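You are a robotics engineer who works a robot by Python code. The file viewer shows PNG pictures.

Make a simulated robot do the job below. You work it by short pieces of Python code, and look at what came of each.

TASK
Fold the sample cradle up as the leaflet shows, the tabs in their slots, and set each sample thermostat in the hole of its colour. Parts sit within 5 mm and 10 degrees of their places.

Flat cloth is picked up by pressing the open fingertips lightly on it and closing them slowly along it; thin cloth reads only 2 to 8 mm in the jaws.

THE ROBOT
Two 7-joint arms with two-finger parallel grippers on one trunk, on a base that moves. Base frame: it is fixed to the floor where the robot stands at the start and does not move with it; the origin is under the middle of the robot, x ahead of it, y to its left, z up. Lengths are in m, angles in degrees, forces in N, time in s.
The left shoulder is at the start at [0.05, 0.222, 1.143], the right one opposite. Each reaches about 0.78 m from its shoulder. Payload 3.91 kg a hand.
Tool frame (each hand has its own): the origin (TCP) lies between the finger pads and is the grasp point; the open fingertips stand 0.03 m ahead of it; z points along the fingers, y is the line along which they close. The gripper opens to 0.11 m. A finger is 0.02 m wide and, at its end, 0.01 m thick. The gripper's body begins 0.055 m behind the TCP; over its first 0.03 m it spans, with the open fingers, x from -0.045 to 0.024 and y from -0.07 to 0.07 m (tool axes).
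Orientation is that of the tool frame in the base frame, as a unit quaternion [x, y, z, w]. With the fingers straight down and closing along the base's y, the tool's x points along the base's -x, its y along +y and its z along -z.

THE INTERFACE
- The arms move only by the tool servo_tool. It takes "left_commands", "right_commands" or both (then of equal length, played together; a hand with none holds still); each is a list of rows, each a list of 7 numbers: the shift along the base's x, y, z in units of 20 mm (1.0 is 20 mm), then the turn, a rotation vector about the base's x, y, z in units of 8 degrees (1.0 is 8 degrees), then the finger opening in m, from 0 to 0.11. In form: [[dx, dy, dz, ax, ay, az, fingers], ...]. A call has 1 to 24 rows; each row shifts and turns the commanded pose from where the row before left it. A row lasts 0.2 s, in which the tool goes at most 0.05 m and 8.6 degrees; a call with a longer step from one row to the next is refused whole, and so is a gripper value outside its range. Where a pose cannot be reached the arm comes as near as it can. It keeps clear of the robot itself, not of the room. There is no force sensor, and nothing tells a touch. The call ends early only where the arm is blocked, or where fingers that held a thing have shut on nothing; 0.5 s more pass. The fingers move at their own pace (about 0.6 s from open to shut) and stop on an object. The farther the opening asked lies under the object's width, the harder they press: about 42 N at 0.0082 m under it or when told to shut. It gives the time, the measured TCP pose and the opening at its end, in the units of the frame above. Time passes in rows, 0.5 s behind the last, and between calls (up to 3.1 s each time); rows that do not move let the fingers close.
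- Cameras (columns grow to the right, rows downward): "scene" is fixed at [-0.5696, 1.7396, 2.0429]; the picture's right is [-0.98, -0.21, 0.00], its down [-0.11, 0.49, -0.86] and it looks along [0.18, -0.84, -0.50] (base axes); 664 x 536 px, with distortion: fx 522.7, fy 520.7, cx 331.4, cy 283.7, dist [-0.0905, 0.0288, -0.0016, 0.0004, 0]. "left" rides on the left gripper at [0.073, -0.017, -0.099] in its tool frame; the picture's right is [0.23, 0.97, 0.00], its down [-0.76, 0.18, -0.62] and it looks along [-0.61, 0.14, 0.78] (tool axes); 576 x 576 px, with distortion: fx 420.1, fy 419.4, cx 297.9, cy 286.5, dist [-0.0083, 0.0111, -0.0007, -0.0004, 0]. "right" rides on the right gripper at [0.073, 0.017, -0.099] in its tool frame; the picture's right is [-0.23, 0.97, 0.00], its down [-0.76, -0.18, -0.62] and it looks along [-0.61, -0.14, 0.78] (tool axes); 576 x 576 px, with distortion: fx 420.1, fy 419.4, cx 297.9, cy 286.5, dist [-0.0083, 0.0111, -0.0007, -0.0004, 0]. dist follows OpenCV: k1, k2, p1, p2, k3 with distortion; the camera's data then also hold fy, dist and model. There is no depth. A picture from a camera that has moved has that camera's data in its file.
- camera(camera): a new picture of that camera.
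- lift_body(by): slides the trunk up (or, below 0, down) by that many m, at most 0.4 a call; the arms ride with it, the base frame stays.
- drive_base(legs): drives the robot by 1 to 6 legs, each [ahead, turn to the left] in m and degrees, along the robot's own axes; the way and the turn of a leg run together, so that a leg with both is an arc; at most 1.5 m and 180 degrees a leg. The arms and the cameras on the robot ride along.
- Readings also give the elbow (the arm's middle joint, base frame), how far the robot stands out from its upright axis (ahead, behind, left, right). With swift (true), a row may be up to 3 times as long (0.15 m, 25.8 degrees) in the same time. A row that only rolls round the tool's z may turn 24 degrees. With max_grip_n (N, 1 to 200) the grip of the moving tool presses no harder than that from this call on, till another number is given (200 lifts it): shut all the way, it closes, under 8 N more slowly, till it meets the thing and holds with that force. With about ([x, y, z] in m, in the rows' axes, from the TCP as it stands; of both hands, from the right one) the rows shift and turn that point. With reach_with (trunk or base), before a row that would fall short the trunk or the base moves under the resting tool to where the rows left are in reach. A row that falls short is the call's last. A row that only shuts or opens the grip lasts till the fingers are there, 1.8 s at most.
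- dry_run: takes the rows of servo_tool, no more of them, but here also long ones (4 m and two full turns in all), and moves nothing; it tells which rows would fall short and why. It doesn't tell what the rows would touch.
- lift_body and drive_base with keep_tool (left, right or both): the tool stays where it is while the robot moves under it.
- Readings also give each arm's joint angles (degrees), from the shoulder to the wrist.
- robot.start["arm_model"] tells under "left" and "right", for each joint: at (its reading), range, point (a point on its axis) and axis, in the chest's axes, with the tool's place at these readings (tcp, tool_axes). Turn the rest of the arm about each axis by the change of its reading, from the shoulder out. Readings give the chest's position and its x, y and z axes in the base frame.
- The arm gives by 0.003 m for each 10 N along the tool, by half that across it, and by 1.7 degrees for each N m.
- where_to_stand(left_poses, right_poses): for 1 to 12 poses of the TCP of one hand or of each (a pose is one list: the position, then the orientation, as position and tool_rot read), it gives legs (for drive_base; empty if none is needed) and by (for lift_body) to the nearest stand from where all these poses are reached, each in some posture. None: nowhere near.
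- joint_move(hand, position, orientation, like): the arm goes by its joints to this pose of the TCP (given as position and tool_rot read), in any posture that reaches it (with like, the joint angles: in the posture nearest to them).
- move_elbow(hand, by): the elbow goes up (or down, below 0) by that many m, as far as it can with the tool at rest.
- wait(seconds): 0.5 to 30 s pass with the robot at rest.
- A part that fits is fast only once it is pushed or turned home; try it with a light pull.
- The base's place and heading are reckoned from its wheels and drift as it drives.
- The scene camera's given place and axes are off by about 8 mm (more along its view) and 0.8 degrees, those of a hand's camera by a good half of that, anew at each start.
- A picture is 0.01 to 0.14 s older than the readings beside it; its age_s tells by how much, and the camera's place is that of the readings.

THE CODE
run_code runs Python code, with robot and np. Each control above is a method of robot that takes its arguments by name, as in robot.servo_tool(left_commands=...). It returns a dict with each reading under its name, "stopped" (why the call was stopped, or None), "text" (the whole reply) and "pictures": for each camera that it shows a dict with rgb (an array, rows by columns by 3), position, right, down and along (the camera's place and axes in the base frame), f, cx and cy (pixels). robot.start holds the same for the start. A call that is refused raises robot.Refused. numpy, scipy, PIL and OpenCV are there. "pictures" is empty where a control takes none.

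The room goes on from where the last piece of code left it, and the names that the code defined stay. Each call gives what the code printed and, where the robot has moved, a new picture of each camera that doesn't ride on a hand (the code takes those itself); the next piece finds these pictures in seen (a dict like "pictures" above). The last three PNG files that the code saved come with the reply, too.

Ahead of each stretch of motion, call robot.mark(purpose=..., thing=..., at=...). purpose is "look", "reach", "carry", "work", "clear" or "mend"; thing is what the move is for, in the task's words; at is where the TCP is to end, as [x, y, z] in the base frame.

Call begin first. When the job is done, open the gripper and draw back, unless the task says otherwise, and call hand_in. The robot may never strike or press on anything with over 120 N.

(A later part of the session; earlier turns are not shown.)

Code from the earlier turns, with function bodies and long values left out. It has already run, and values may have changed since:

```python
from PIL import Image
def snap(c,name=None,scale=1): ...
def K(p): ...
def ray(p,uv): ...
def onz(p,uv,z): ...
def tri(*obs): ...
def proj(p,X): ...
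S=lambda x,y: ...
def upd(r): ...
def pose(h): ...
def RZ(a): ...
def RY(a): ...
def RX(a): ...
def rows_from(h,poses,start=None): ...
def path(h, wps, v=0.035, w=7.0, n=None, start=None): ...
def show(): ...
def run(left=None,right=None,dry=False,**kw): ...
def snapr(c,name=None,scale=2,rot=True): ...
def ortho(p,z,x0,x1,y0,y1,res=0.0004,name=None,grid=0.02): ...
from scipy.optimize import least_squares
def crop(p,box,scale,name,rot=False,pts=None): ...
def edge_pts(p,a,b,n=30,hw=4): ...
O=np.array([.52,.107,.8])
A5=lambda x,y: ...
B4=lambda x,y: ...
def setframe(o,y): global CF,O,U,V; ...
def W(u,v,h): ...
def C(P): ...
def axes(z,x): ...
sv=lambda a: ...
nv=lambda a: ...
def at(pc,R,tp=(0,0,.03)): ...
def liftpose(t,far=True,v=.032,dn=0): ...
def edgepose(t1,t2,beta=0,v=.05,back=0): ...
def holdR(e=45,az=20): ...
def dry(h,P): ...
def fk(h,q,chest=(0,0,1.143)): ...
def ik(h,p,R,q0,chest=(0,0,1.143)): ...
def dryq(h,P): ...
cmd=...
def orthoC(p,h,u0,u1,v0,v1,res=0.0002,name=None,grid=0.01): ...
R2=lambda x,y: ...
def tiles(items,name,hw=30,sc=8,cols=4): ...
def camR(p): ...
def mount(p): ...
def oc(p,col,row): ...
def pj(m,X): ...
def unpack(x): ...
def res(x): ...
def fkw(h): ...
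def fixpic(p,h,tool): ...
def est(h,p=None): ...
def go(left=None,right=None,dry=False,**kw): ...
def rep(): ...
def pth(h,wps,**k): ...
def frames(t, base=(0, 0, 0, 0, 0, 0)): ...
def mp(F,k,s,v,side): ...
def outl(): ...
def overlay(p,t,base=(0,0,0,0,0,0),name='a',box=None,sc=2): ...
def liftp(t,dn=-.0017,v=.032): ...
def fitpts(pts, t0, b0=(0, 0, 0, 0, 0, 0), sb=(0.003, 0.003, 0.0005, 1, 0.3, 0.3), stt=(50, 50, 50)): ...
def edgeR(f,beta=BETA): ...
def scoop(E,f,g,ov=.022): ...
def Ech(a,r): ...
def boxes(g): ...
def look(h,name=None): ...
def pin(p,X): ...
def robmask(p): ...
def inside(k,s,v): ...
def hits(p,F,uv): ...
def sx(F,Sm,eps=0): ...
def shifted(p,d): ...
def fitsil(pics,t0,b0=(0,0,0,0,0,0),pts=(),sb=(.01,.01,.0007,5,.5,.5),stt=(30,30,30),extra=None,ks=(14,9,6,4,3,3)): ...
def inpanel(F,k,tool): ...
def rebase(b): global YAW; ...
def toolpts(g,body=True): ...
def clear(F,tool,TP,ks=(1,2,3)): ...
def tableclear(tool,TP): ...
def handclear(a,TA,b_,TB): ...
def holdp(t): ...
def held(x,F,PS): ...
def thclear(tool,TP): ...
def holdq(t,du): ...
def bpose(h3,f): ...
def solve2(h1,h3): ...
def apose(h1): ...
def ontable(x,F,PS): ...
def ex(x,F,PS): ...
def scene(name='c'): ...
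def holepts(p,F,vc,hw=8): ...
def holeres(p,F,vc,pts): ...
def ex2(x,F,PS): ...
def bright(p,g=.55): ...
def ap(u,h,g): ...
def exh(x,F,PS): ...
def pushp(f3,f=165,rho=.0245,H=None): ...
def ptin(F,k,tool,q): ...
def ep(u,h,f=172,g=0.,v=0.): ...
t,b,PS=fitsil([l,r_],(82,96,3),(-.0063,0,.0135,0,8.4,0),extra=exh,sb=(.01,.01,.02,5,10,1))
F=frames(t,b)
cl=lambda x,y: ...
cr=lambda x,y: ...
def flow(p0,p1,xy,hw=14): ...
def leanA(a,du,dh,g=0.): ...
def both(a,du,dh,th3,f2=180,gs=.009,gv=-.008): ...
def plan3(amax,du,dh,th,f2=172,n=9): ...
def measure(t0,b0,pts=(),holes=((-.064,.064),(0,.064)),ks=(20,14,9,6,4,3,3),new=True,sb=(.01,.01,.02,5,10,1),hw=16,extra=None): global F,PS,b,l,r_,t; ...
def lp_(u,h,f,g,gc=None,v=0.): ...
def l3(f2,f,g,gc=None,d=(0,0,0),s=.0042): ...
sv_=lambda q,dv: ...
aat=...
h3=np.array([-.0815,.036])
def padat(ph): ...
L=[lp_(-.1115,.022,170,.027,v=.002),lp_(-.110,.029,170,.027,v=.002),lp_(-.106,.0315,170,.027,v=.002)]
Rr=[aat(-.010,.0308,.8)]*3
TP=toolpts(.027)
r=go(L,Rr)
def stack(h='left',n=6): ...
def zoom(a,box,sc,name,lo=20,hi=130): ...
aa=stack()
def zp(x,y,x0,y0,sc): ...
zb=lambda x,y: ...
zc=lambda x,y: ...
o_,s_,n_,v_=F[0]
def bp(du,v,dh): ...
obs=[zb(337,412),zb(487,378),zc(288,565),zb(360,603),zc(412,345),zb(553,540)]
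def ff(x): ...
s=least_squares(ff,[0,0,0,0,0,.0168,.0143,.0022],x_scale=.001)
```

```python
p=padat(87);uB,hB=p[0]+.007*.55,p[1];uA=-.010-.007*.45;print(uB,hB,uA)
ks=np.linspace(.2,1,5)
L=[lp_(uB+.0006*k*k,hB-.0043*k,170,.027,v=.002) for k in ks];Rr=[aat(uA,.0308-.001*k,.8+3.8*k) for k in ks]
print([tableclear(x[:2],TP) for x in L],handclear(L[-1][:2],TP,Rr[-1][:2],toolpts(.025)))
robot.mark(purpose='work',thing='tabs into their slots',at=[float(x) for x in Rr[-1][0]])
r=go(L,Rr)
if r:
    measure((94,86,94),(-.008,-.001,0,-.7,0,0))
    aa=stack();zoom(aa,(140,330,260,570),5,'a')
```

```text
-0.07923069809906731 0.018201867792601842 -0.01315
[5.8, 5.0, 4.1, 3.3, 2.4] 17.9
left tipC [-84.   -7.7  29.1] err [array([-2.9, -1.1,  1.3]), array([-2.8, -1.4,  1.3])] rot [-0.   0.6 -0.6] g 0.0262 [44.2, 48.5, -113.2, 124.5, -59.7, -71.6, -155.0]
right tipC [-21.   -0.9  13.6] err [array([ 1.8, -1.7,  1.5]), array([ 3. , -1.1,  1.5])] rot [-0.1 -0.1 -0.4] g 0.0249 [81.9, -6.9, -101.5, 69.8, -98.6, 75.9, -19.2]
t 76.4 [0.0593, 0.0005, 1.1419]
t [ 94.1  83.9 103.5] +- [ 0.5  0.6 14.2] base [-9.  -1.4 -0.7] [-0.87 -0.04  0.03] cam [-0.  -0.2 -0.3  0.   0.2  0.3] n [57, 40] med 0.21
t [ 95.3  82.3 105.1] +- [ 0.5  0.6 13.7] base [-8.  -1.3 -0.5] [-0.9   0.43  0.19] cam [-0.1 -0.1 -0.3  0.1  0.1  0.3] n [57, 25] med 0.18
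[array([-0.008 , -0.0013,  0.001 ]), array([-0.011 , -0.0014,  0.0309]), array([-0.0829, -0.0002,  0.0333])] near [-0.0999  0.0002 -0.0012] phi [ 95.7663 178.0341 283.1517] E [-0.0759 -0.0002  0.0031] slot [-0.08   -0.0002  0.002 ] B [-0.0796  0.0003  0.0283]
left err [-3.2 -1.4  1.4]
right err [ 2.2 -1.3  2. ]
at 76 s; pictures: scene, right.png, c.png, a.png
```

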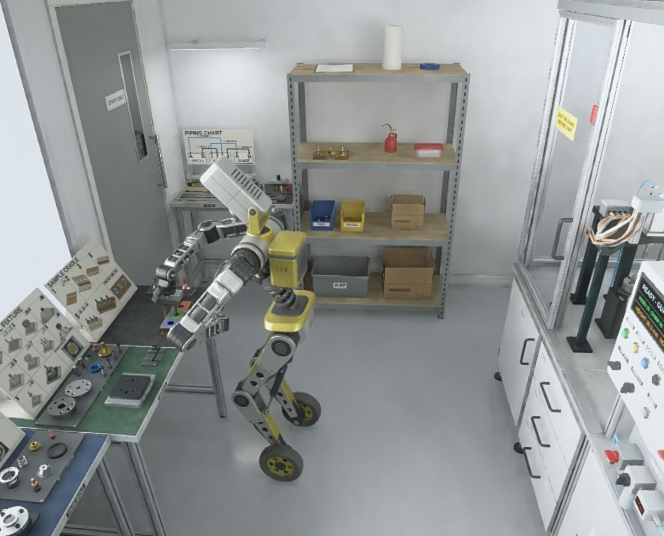

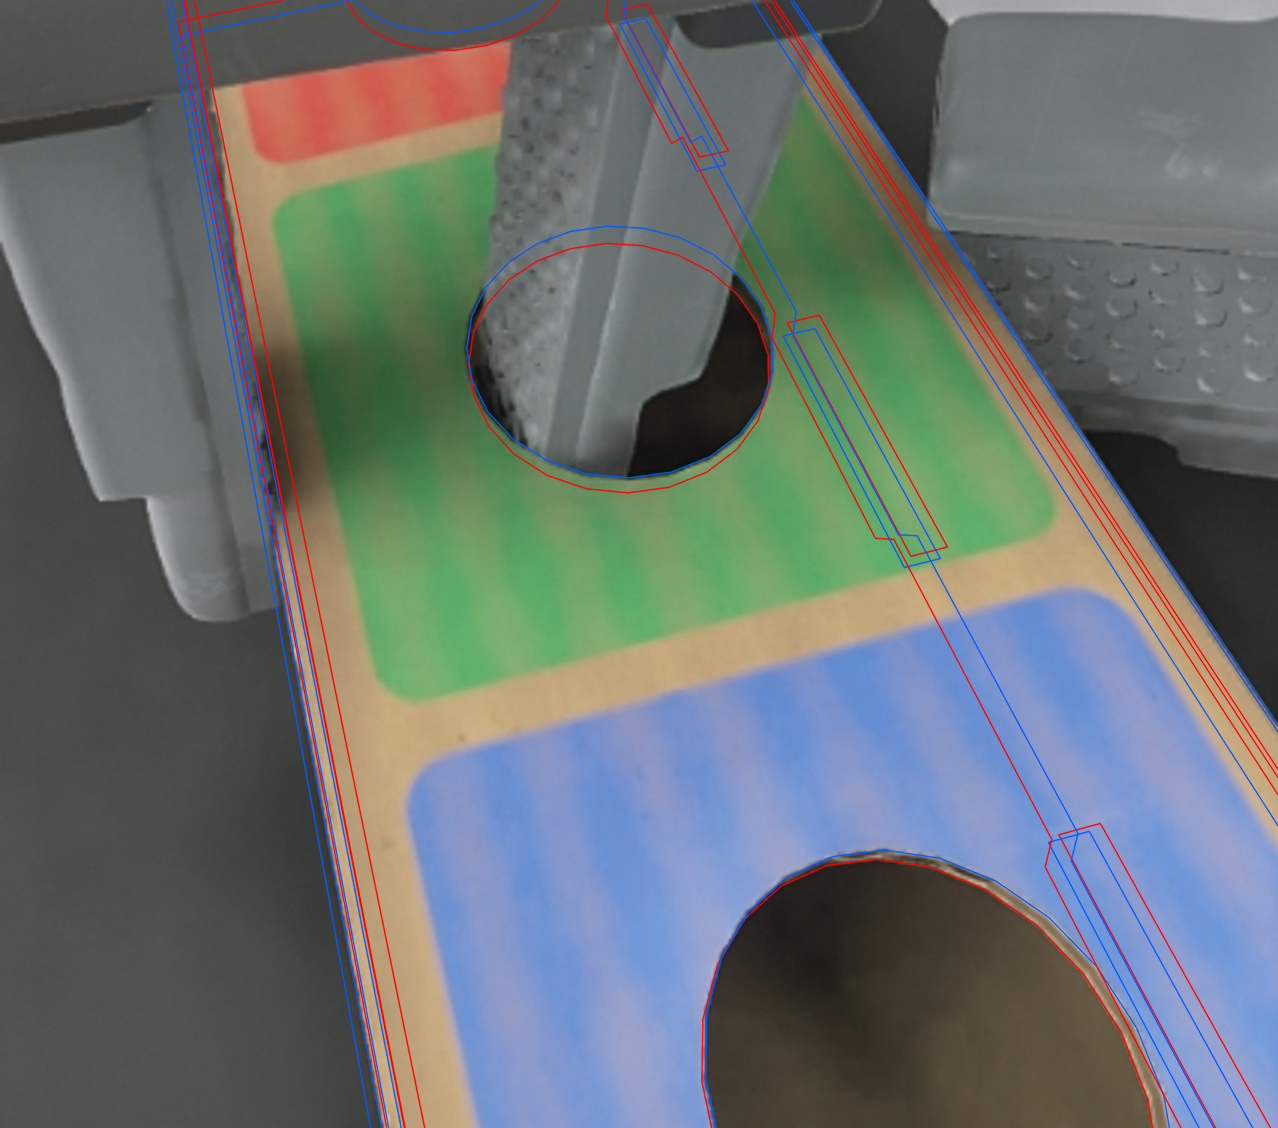

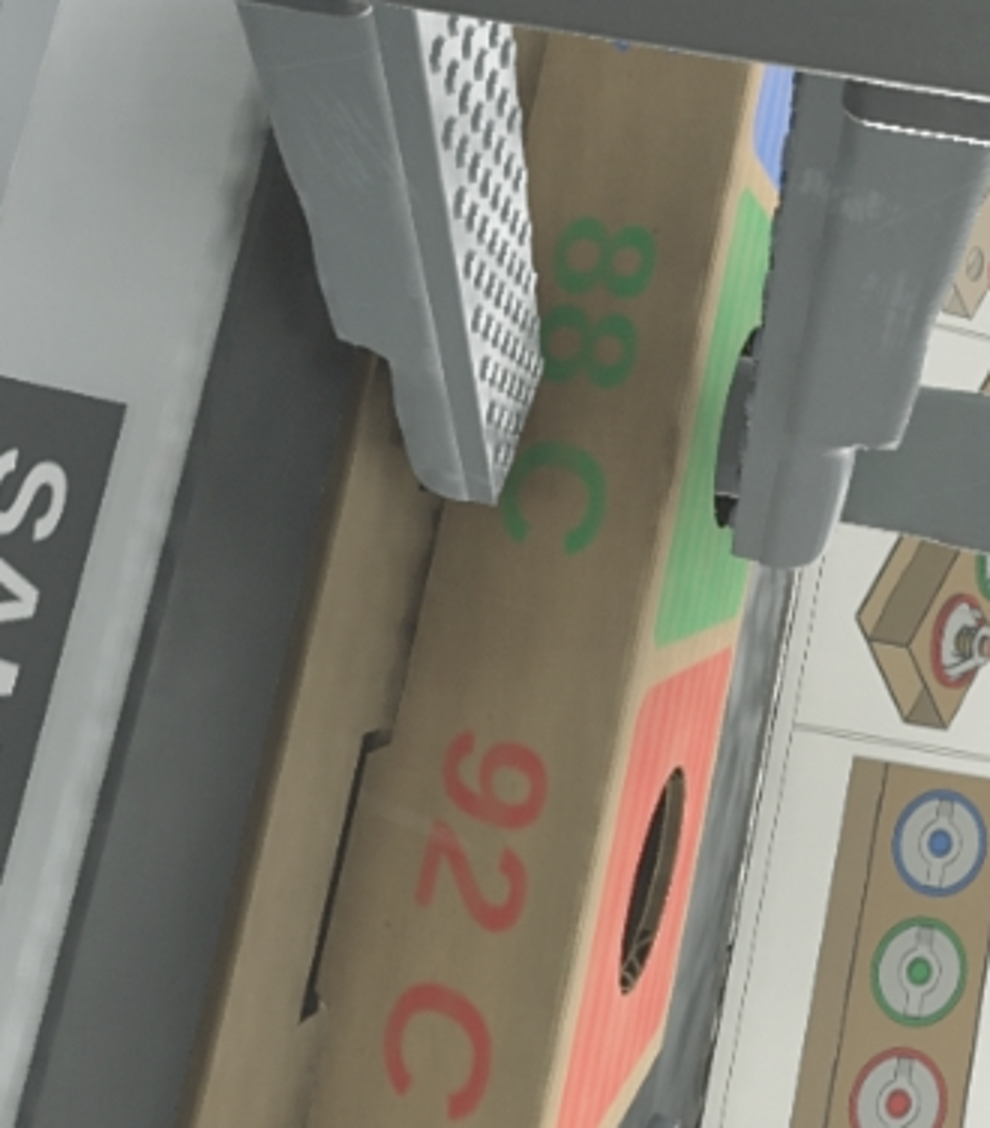

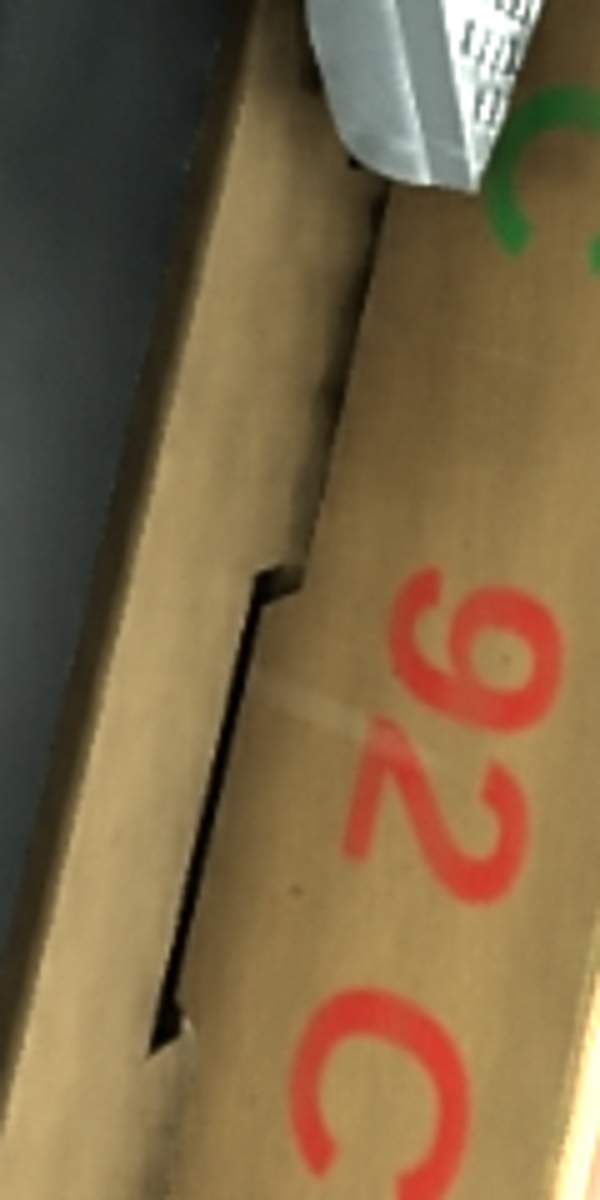

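```python
zoom(aa,(175,425,215,465),24,'b');zoom(aa,(155,515,195,555),24,'c')
```

```text
at 76 s; pictures: b.png, c.png
```

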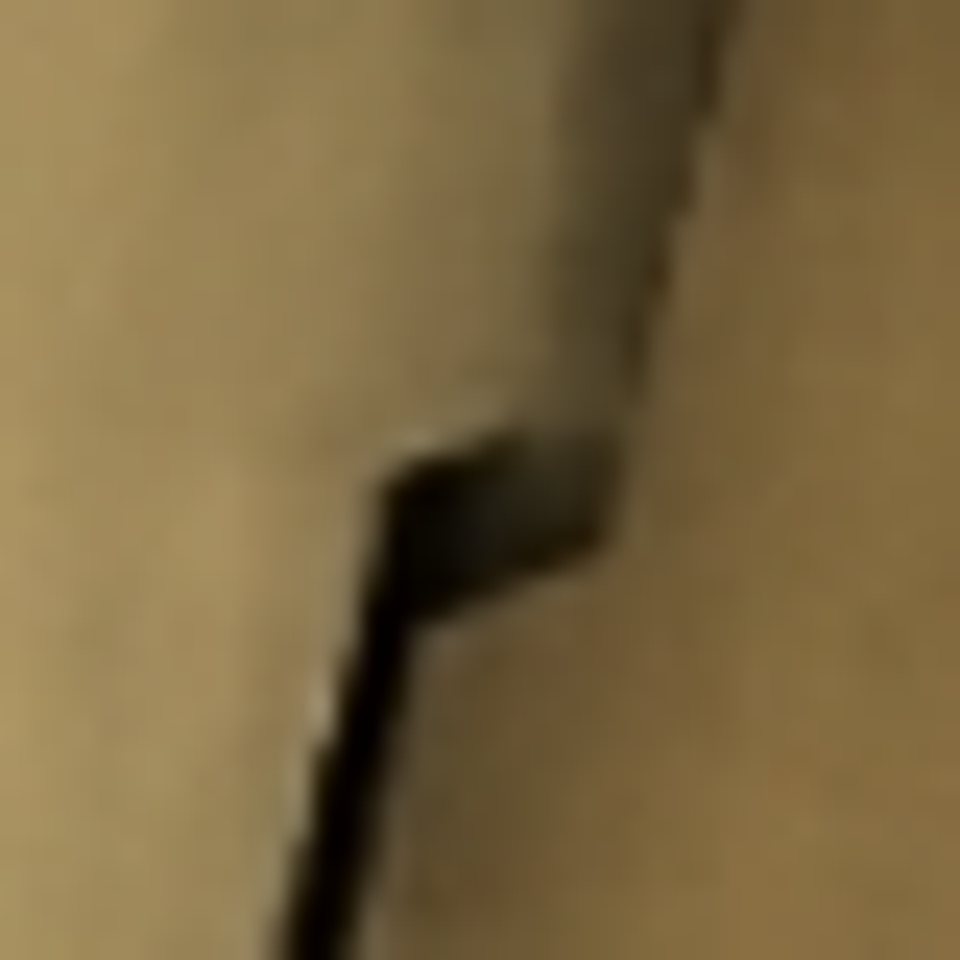

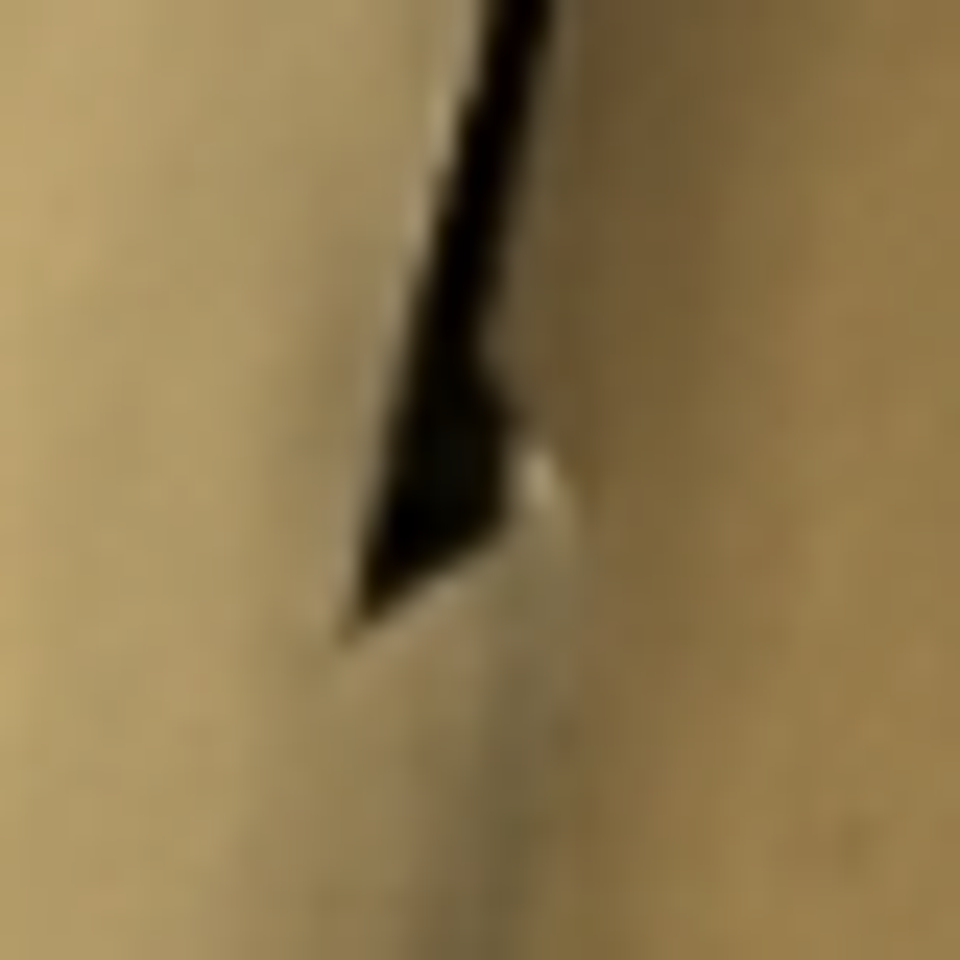

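```python
zb=lambda x,y:zp(x,y,175,425,24);zc=lambda x,y:zp(x,y,155,515,24)
o_,s_,n_,v_=F[0]
obs=[zb(380,474),zb(533,425),zc(340,655),zb(412,633),zc(478,355),zb(608,552)]
s=least_squares(ff,[0,0,0,0,0,.0168,.0143,.0022],x_scale=.001);print((s.x*1e3).round(2),(np.sqrt(np.diag(np.linalg.inv(s.jac.T@s.jac)))*1e3).round(2),s.fun.round(1))
```

```text
[-0.46 -0.39  0.24  2.58 -0.54 17.08 14.12  2.34] [1.26 0.49 0.61 0.25 0.14 0.16 0.14 0.13] [-1.   0.2  0.  -0.5  1.   0.3 -1.2  1.4  1.1  0.2  0.1 -1.6 -0.2 -0.2
  0.2  0.6 -0.4  0.5]
at 76 s; pictures: none, as the robot has not moved
```

```python
uB,hB=uB+.0006,hB-.0043
ks=np.linspace(.2,1,5)
L=[lp_(uB-.0028*k,hB,170,.027,v=.002) for k in ks]
robot.mark(purpose='work',thing='tabs into their slots',at=[float(x) for x in L[-1][0]])
r=go(L)
if r:
    uB-=.0028
    measure((94,86,94),(-.009,-.001,0,-.7,0,0))
    aa=stack();zoom(aa,(140,330,260,570),5,'a')
```

```text
left tipC [-84.4  -7.8  28.6] err [array([-0.2, -1. ,  1. ]), array([-0.6, -1.7,  0.8])] rot [ 0.1  0.6 -0.5] g 0.0265 [44.1, 48.5, -113.2, 124.5, -59.7, -71.7, -155.1]
right tipC [-21.6  -1.1  13.7] err [array([ 1.5, -1.8,  1.5]), array([ 1.8, -1.4,  1.6])] rot [-0.1 -0.3 -0.4] g 0.0249 [82.0, -6.9, -101.6, 70.2, -98.8, 75.9, -18.7]
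t 77.7 [0.0594, -0.0002, 1.142]
t [ 94.4  83.6 107.3] +- [ 0.5  0.6 13.7] base [-9.4 -1.2 -0.6] [-0.94 -0.11  0.07] cam [-0.  -0.4 -0.4  0.   0.4  0.4] n [57, 25] med 0.18
t [ 94.4  83.5 108.6] +- [ 0.5  0.6 13.2] base [-9.4 -1.4 -0.6] [-0.93 -0.08  0.08] cam [-0.  -0.2 -0.4  0.   0.2  0.4] n [55, 40] med 0.21
[array([-0.0094, -0.0014,  0.0009]), array([-0.0116, -0.0014,  0.0308]), array([-0.0836, -0.0003,  0.0335])] near [-0.1014  0.0001 -0.0005] phi [ 94.3587 177.8645 286.4706] E [-0.0748 -0.0004  0.0037] slot [-0.0814 -0.0002  0.0025] B [-0.0798  0.0003  0.0278]
left err [-0.6 -1.5  1. ]
right err [ 1.5 -1.3  2. ]
at 78 s; pictures: scene, right.png, c.png, a.png
```

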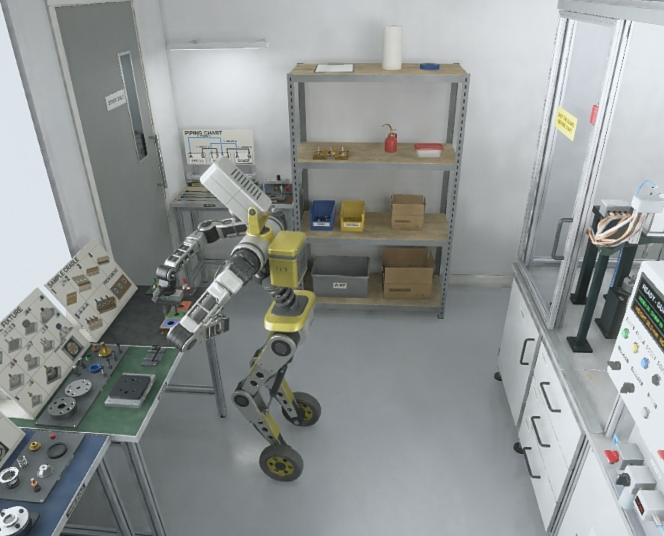

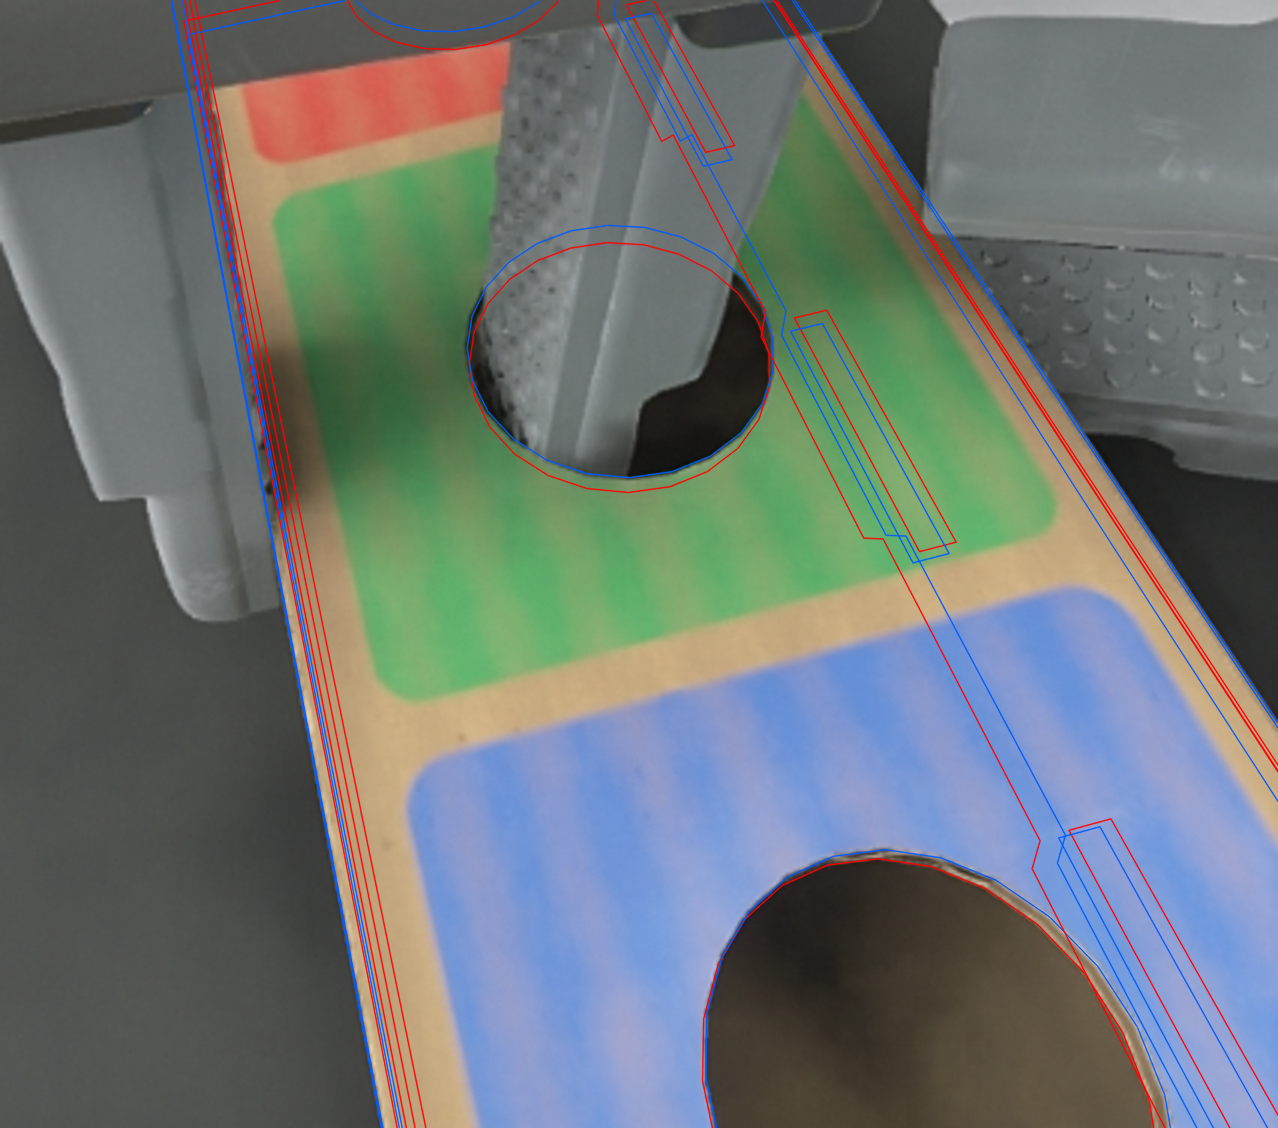

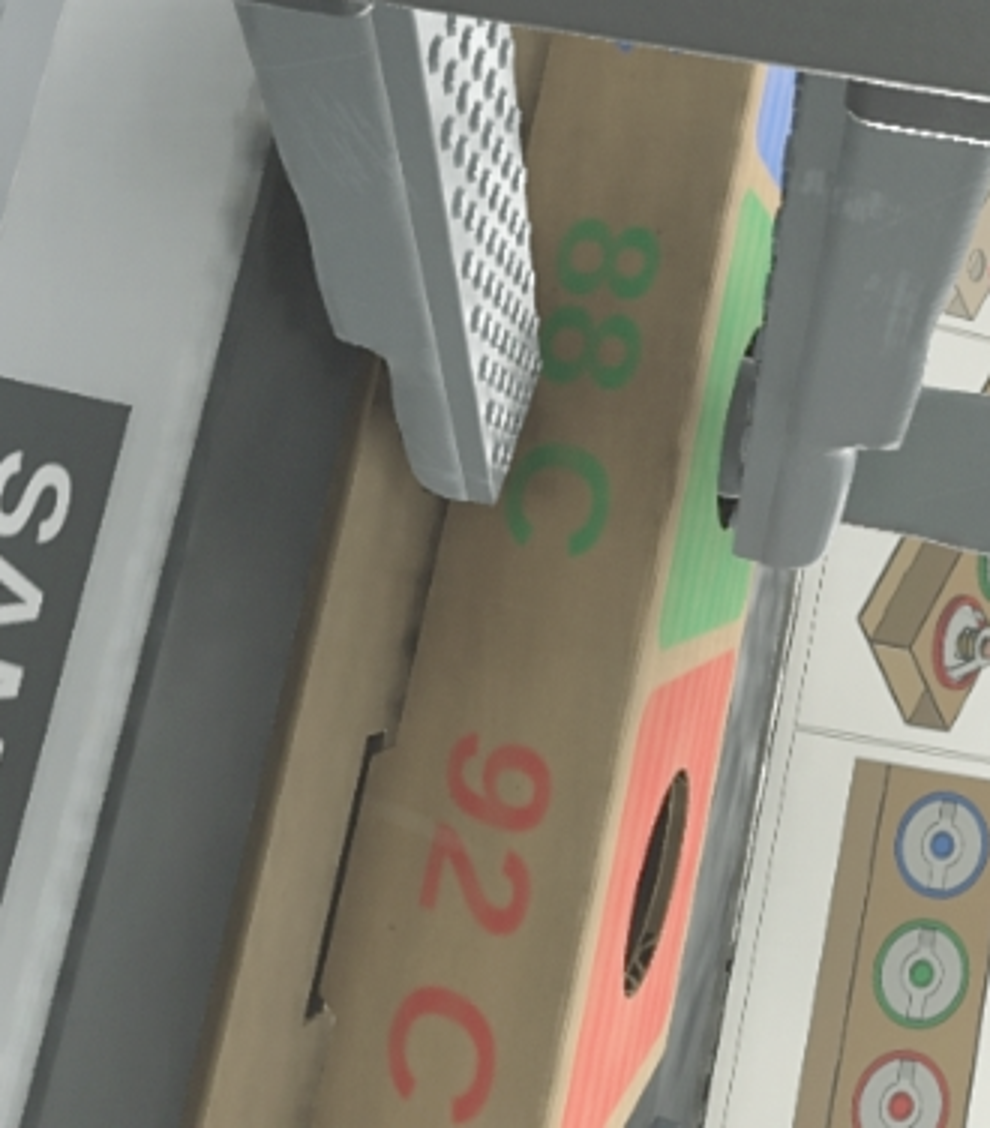

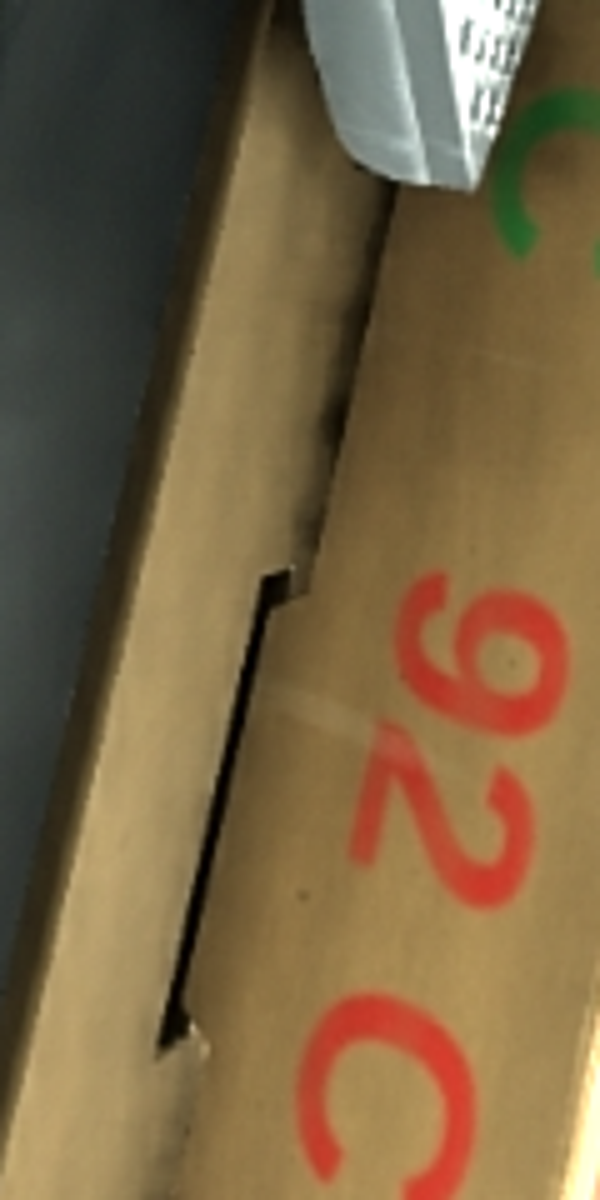

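```python
ks=np.linspace(.25,1,4)
L=[lp_(uB-.0024*k,hB,170,.027,v=.002) for k in ks]
robot.mark(purpose='work',thing='tabs into their slots',at=[float(x) for x in L[-1][0]])
r=go(L)
if r:
    uB-=.0024
    measure((94,86,94),(-.009,-.001,0,-.7,0,0))
    aa=stack();zoom(aa,(140,330,260,570),5,'a');zoom(aa,(175,425,215,465),24,'b');zoom(aa,(155,515,195,555),24,'c')
```

```text
left tipC [-85.3  -7.8  28.6] err [array([ 1.2, -1.5,  0.6]), array([ 0.7, -1.5,  1.1])] rot [ 0.2  0.5 -0.2] g 0.0266 [43.9, 48.4, -113.2, 124.6, -59.8, -72.1, -155.4]
right tipC [-22.7  -0.5  13.4] err [array([ 0.5, -1.1,  1. ]), array([ 0.7, -0.9,  1.6])] rot [-0.1 -0.3 -0.5] g 0.0249 [82.0, -6.8, -101.6, 70.5, -98.8, 75.8, -18.5]
t 78.6 [0.0593, -0.0001, 1.142]
t [ 94.1  84.1 102.3] +- [ 0.6  0.6 15.4] base [-10.3  -1.1   0.1] [-0.91  0.11  0.16] cam [ 0.   0.4 -0.6  0.  -0.4  0.6] n [57, 40] med 0.36
t [ 94.1  84.1 104.1] +- [ 0.5  0.6 14.1] base [-10.3  -1.    0.1] [-0.91  0.06  0.19] cam [ 0.   0.3 -0.6 -0.  -0.3  0.6] n [56, 40] med 0.32
[array([-0.0103, -0.001 ,  0.0016]), array([-0.0125, -0.0011,  0.0315]), array([-0.0845,  0.    ,  0.0336])] near [-0.1023  0.0004 -0.    ] phi [ 94.1846 178.3014 282.4233] E [-0.0778  0.      0.0033] slot [-0.0823  0.0001  0.003 ] B [-0.0807  0.0008  0.0276]
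left err [ 0.8 -1.1  0.7]
right err [ 0.6 -1.   2.2]
at 79 s; pictures: scene, a.png, b.png, c.png
```

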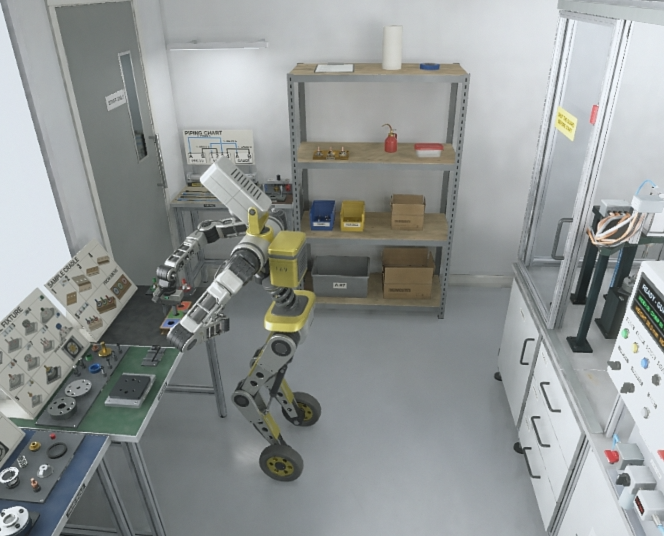

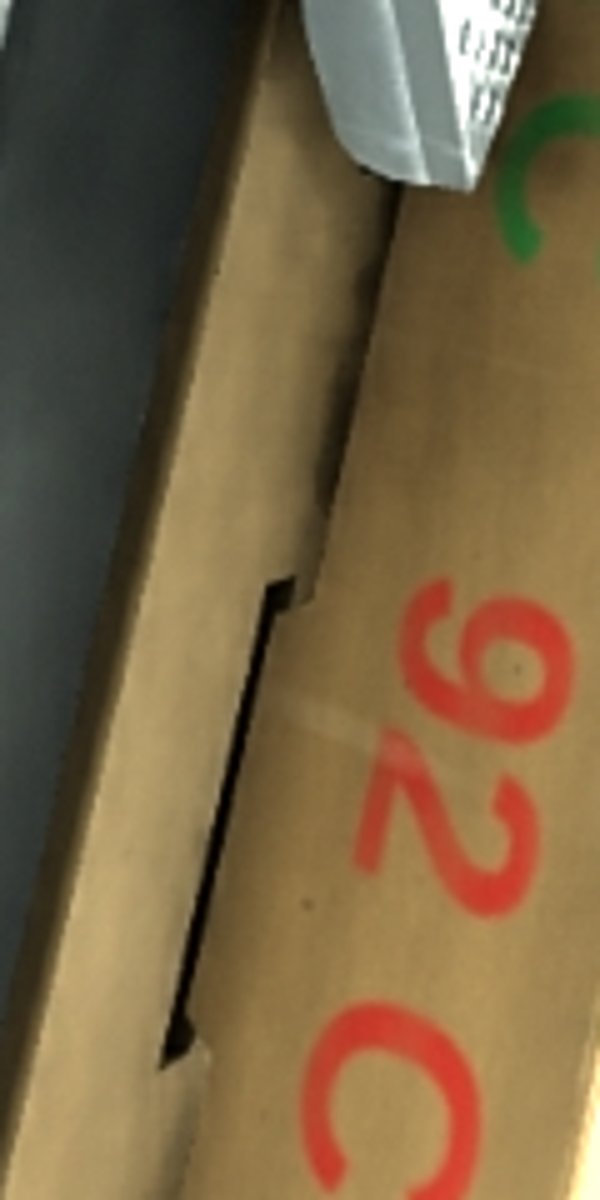

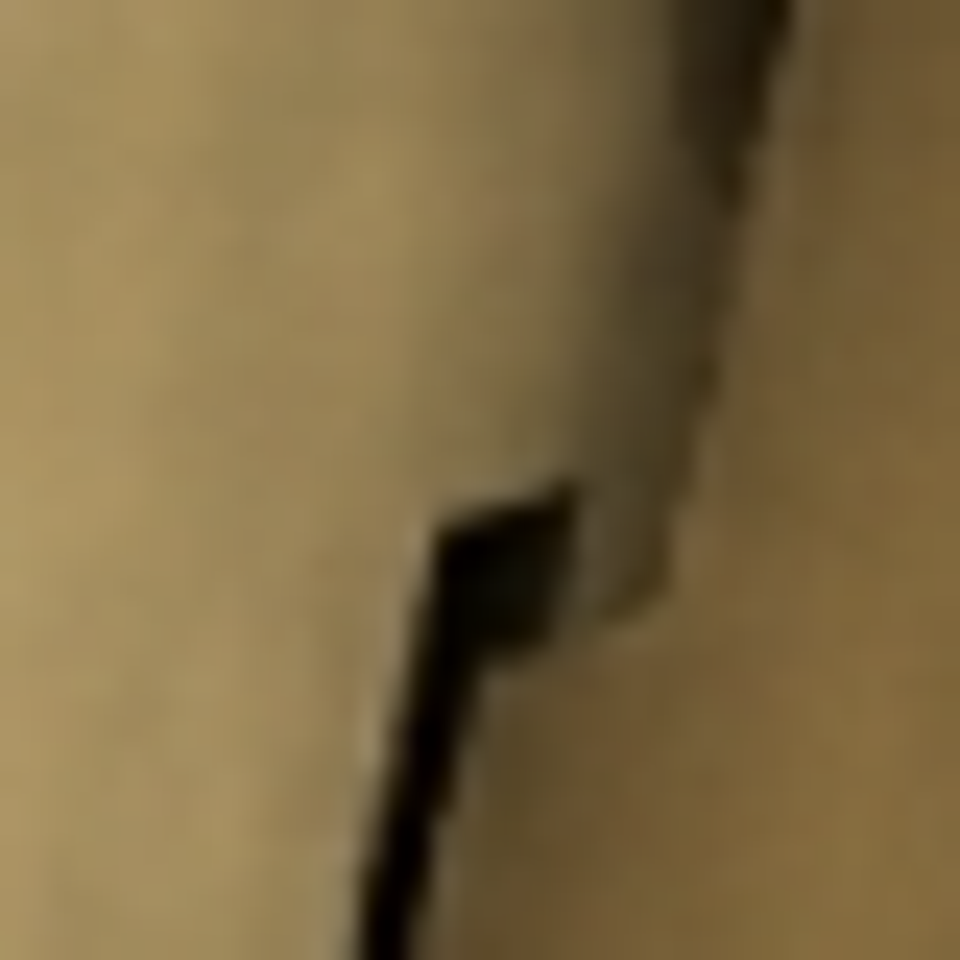

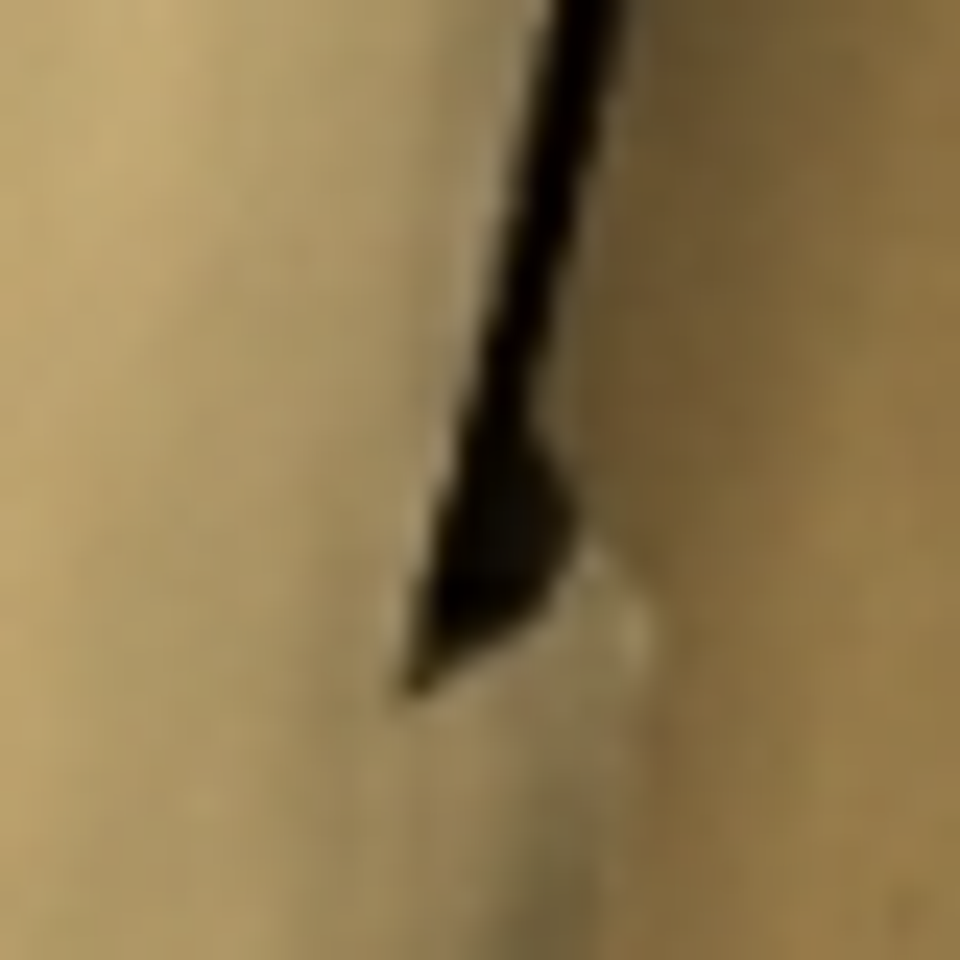

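```python
ks=np.linspace(.2,1,5)
L=[lp_(uB-.0007*min(1,2*k),hB,170,.027,v=.002) for k in ks];Rr=[aat(uA,.0298+.0005*k,4.6-1.8*k) for k in ks]
robot.mark(purpose='work',thing='tabs into their slots',at=[float(x) for x in Rr[-1][0]])
r=go(L,Rr)
def tl():
    global aa
    measure((93,86,93),(-.011,-.001,0,-.8,0,0))
    aa=stack();zoom(aa,(140,330,260,570),5,'a');zoom(aa,(175,425,215,465),24,'b');zoom(aa,(155,515,195,555),24,'c')
if r:
    uB-=.0007;tl()
```

```text
left tipC [-87.3  -7.8  29.3] err [array([-0.3, -1.6,  1.7]), array([-0.4, -1.3,  1.4])] rot [ 0.1  0.4 -0.2] g 0.0265 [43.7, 48.4, -113.3, 124.8, -60.0, -72.4, -155.6]
right tipC [-22.4  -0.9  14.2] err [array([ 0.8, -1.1,  1.9]), array([ 1.2, -1.7,  0.5])] rot [-0.1 -1.  -0.4] g 0.0249 [81.8, -7.0, -101.3, 69.3, -97.8, 76.3, -19.8]
t 79.9 [0.0593, -0.0, 1.142]
t [93.2 84.8 95. ] +- [ 0.6  0.6 16.4] base [-10.8  -1.5   0.3] [-0.82 -0.24 -0.08] cam [-0.   0.1 -0.4  0.  -0.1  0.4] n [57, 41] med 0.27
t [ 94.8  82.4 101.8] +- [ 0.5  0.6 14.5] base [-9.7 -1.4  0.1] [-0.77  0.07 -0.03] cam [-0.1  0.  -0.5  0.1 -0.   0.5] n [57, 26] med 0.17
[array([-0.0097, -0.0014,  0.0016]), array([-0.0123, -0.0014,  0.0315]), array([-0.0842, -0.0004,  0.0349])] near [-0.1017 -0.0002 -0.    ] phi [ 94.8581 177.2599 279.0178] E [-0.0793 -0.0005  0.0042] slot [-0.0817 -0.0005  0.003 ] B [-0.083   0.0005  0.0289]
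left err [-0.8 -1.3  1.9]
right err [ 0.7 -1.3  1.5]
at 80 s; pictures: scene, a.png, b.png, c.png
```

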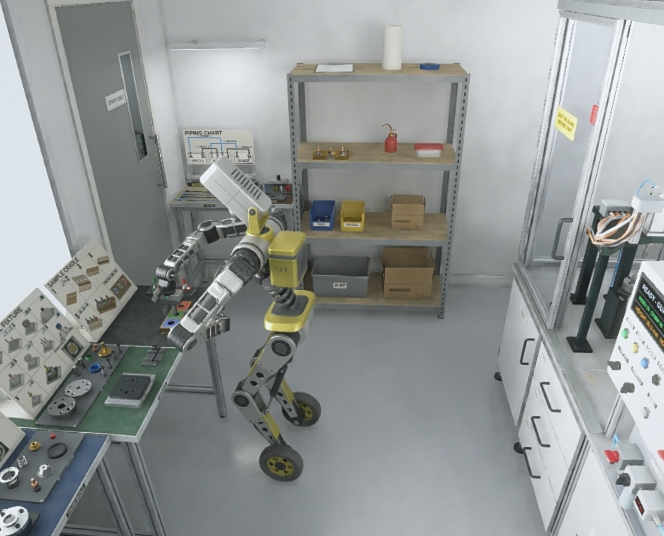

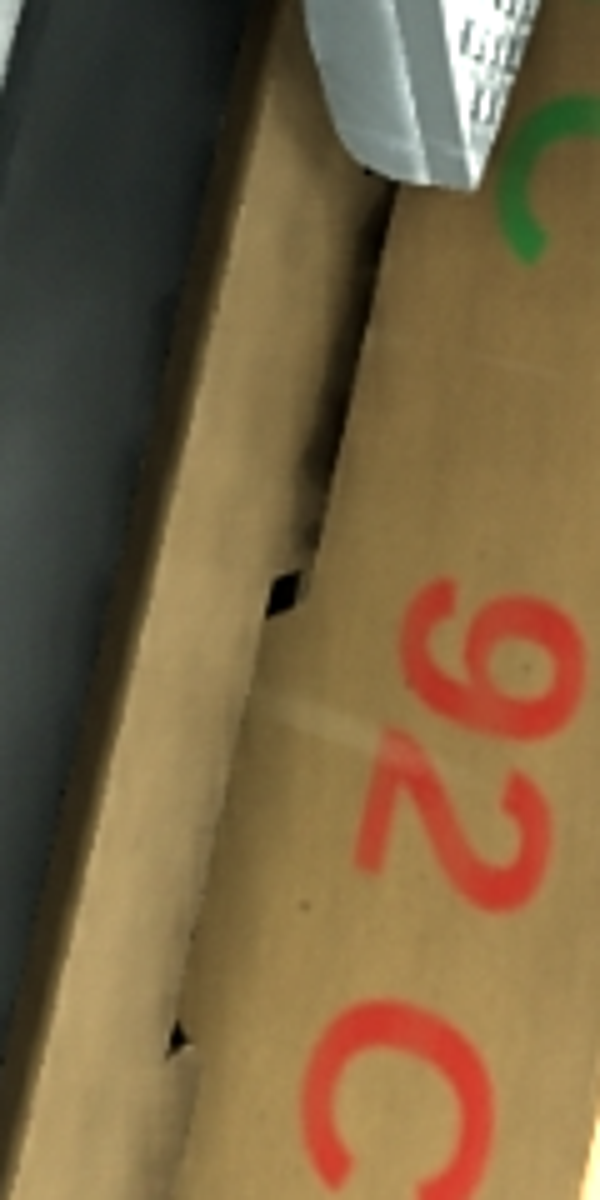

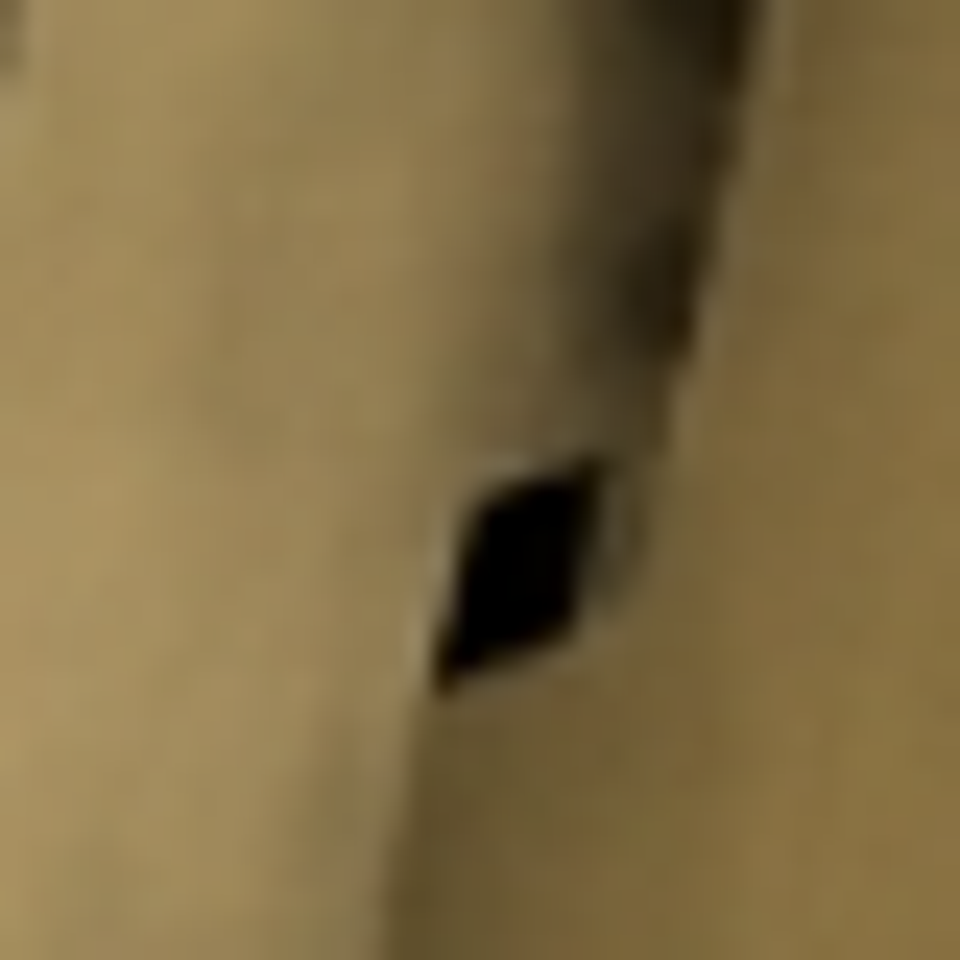

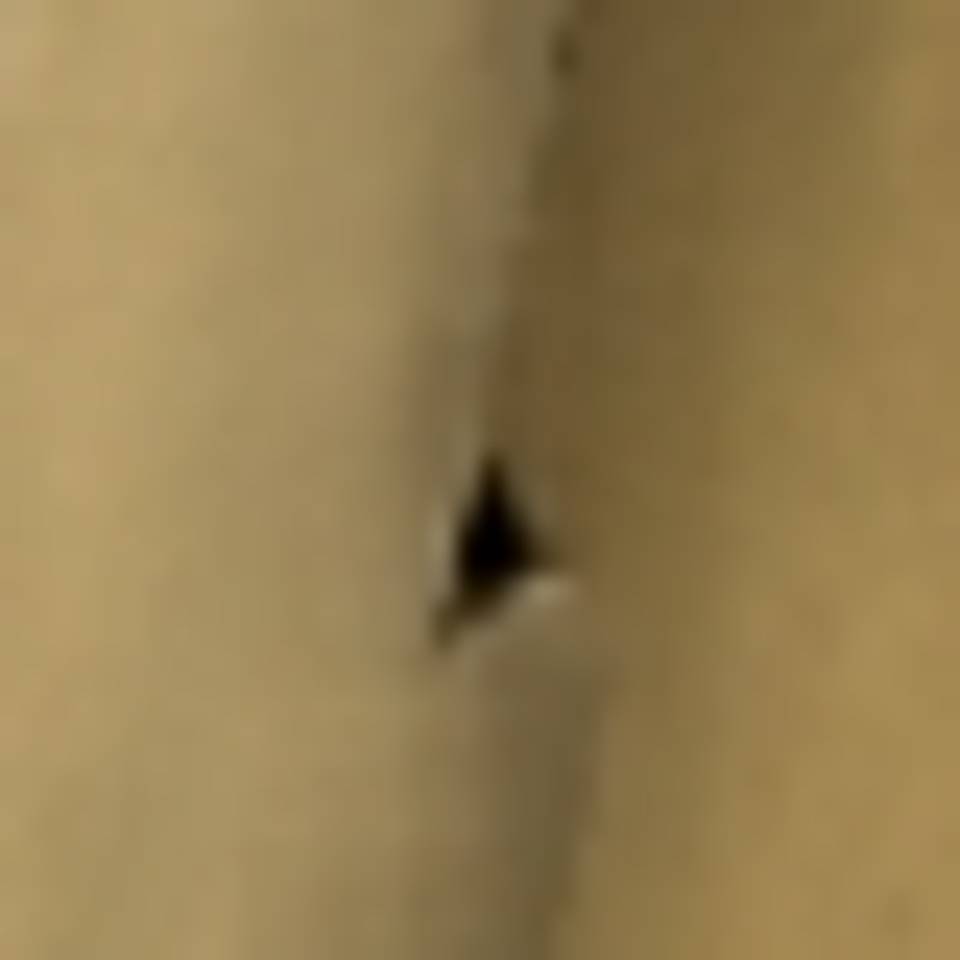

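```python
def tabfit(pp):
    global o_,s_,n_,v_,obs
    o_,s_,n_,v_=F[0];obs=pp
    s=least_squares(ff,[0,0,0,0,0,.0168,.0143,.0022],x_scale=.001);print((s.x*1e3).round(2),s.fun.round(1))
tabfit([zb(470,502),zb(615,452),zc(425,665),zb(425,700),zc(490,465),zb(625,615)])
```

```text
[-0.43 -0.27  0.3  -0.83  0.08 17.03 14.17  2.44] [ 0.3  0.3  0.3 -0.2 -0.5 -0.1 -1.2  1.5  1.   0.2  0.2 -1.7 -0.2 -0.1
  0.3  0.5 -0.3  0.8]
at 80 s; pictures: none, as the robot has not moved
```

```python
print(uB,hB)
L=[lp_(uB,hB+.002*k,170,.027,v=.002) for k in (.3,1)];Rr=[aat(uA,.0303-.0008*k,2.8+2.8*k) for k in (.5,1)]
for k in np.linspace(1/7,1,7):
    L.append(lp_(uB+.0052*k**.8,hB+.002-.0025*k,170,.027,v=.002));Rr.append(aat(uA-.0006*k,.0295,5.6+.6*k))
print([tableclear(x[:2],TP) for x in L])
robot.mark(purpose='work',thing='tabs into their slots',at=[float(x) for x in L[-1][0]])
r=go(L,Rr)
if r:
    uB+=.0052;hB-=.0005;uA-=.0006;tl()
```

```text
-0.08453069809906731 0.013901867792601842
[3.0, 4.4, 4.0, 3.7, 3.3, 3.0, 2.6, 2.3, 1.9]
left tipC [-85.8  -8.1  26.6] err [array([-3.5, -0.9, -0.5]), array([-4.4, -2.4, -0.5])] rot [ 0.1  0.7 -0.5] g 0.0266 [43.8, 48.4, -113.2, 124.3, -59.8, -71.7, -155.1]
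right tipC [-21.3  -0.8  13.7] err [array([ 2. , -0.9,  3. ]), array([ 2. , -1.7,  1.5])] rot [-0.1 -0.3 -0.2] g 0.0248 [82.2, -6.6, -102.2, 71.6, -100.2, 75.0, -17.4]
t 81.8 [0.0588, -0.001, 1.1419]
t [ 92.3  87.6 105.4] +- [11.5 14.1 12.4] base [-10.7  -0.9  -0.3] [-0.56 -0.78  0.09] cam [-0.1  0.  -0.5  0.1 -0.   0.5] n [56, 22] med 0.14
t [ 93.6  86.1 105.5] +- [ 0.6  0.6 13. ] base [-10.   -1.   -0.2] [-0.52 -0.54 -0.  ] cam [ 0.   0.1 -0.4 -0.  -0.1  0.4] n [55, 36] med 0.18
[array([-0.01  , -0.001 ,  0.0013]), array([-0.0116, -0.001 ,  0.0312]), array([-0.0835, -0.0003,  0.0323])] near [-0.102  -0.0002  0.0006] phi [ 93.0631 179.1296 284.6346] E [-0.0757 -0.0004  0.0022] slot [-0.0819 -0.0004  0.0034] B [-0.0805  0.0004  0.0258]
left err [-3.4 -1.4 -0.5]
right err [ 2.2 -0.9  2.7]
at 82 s; pictures: scene, a.png, b.png, c.png
```

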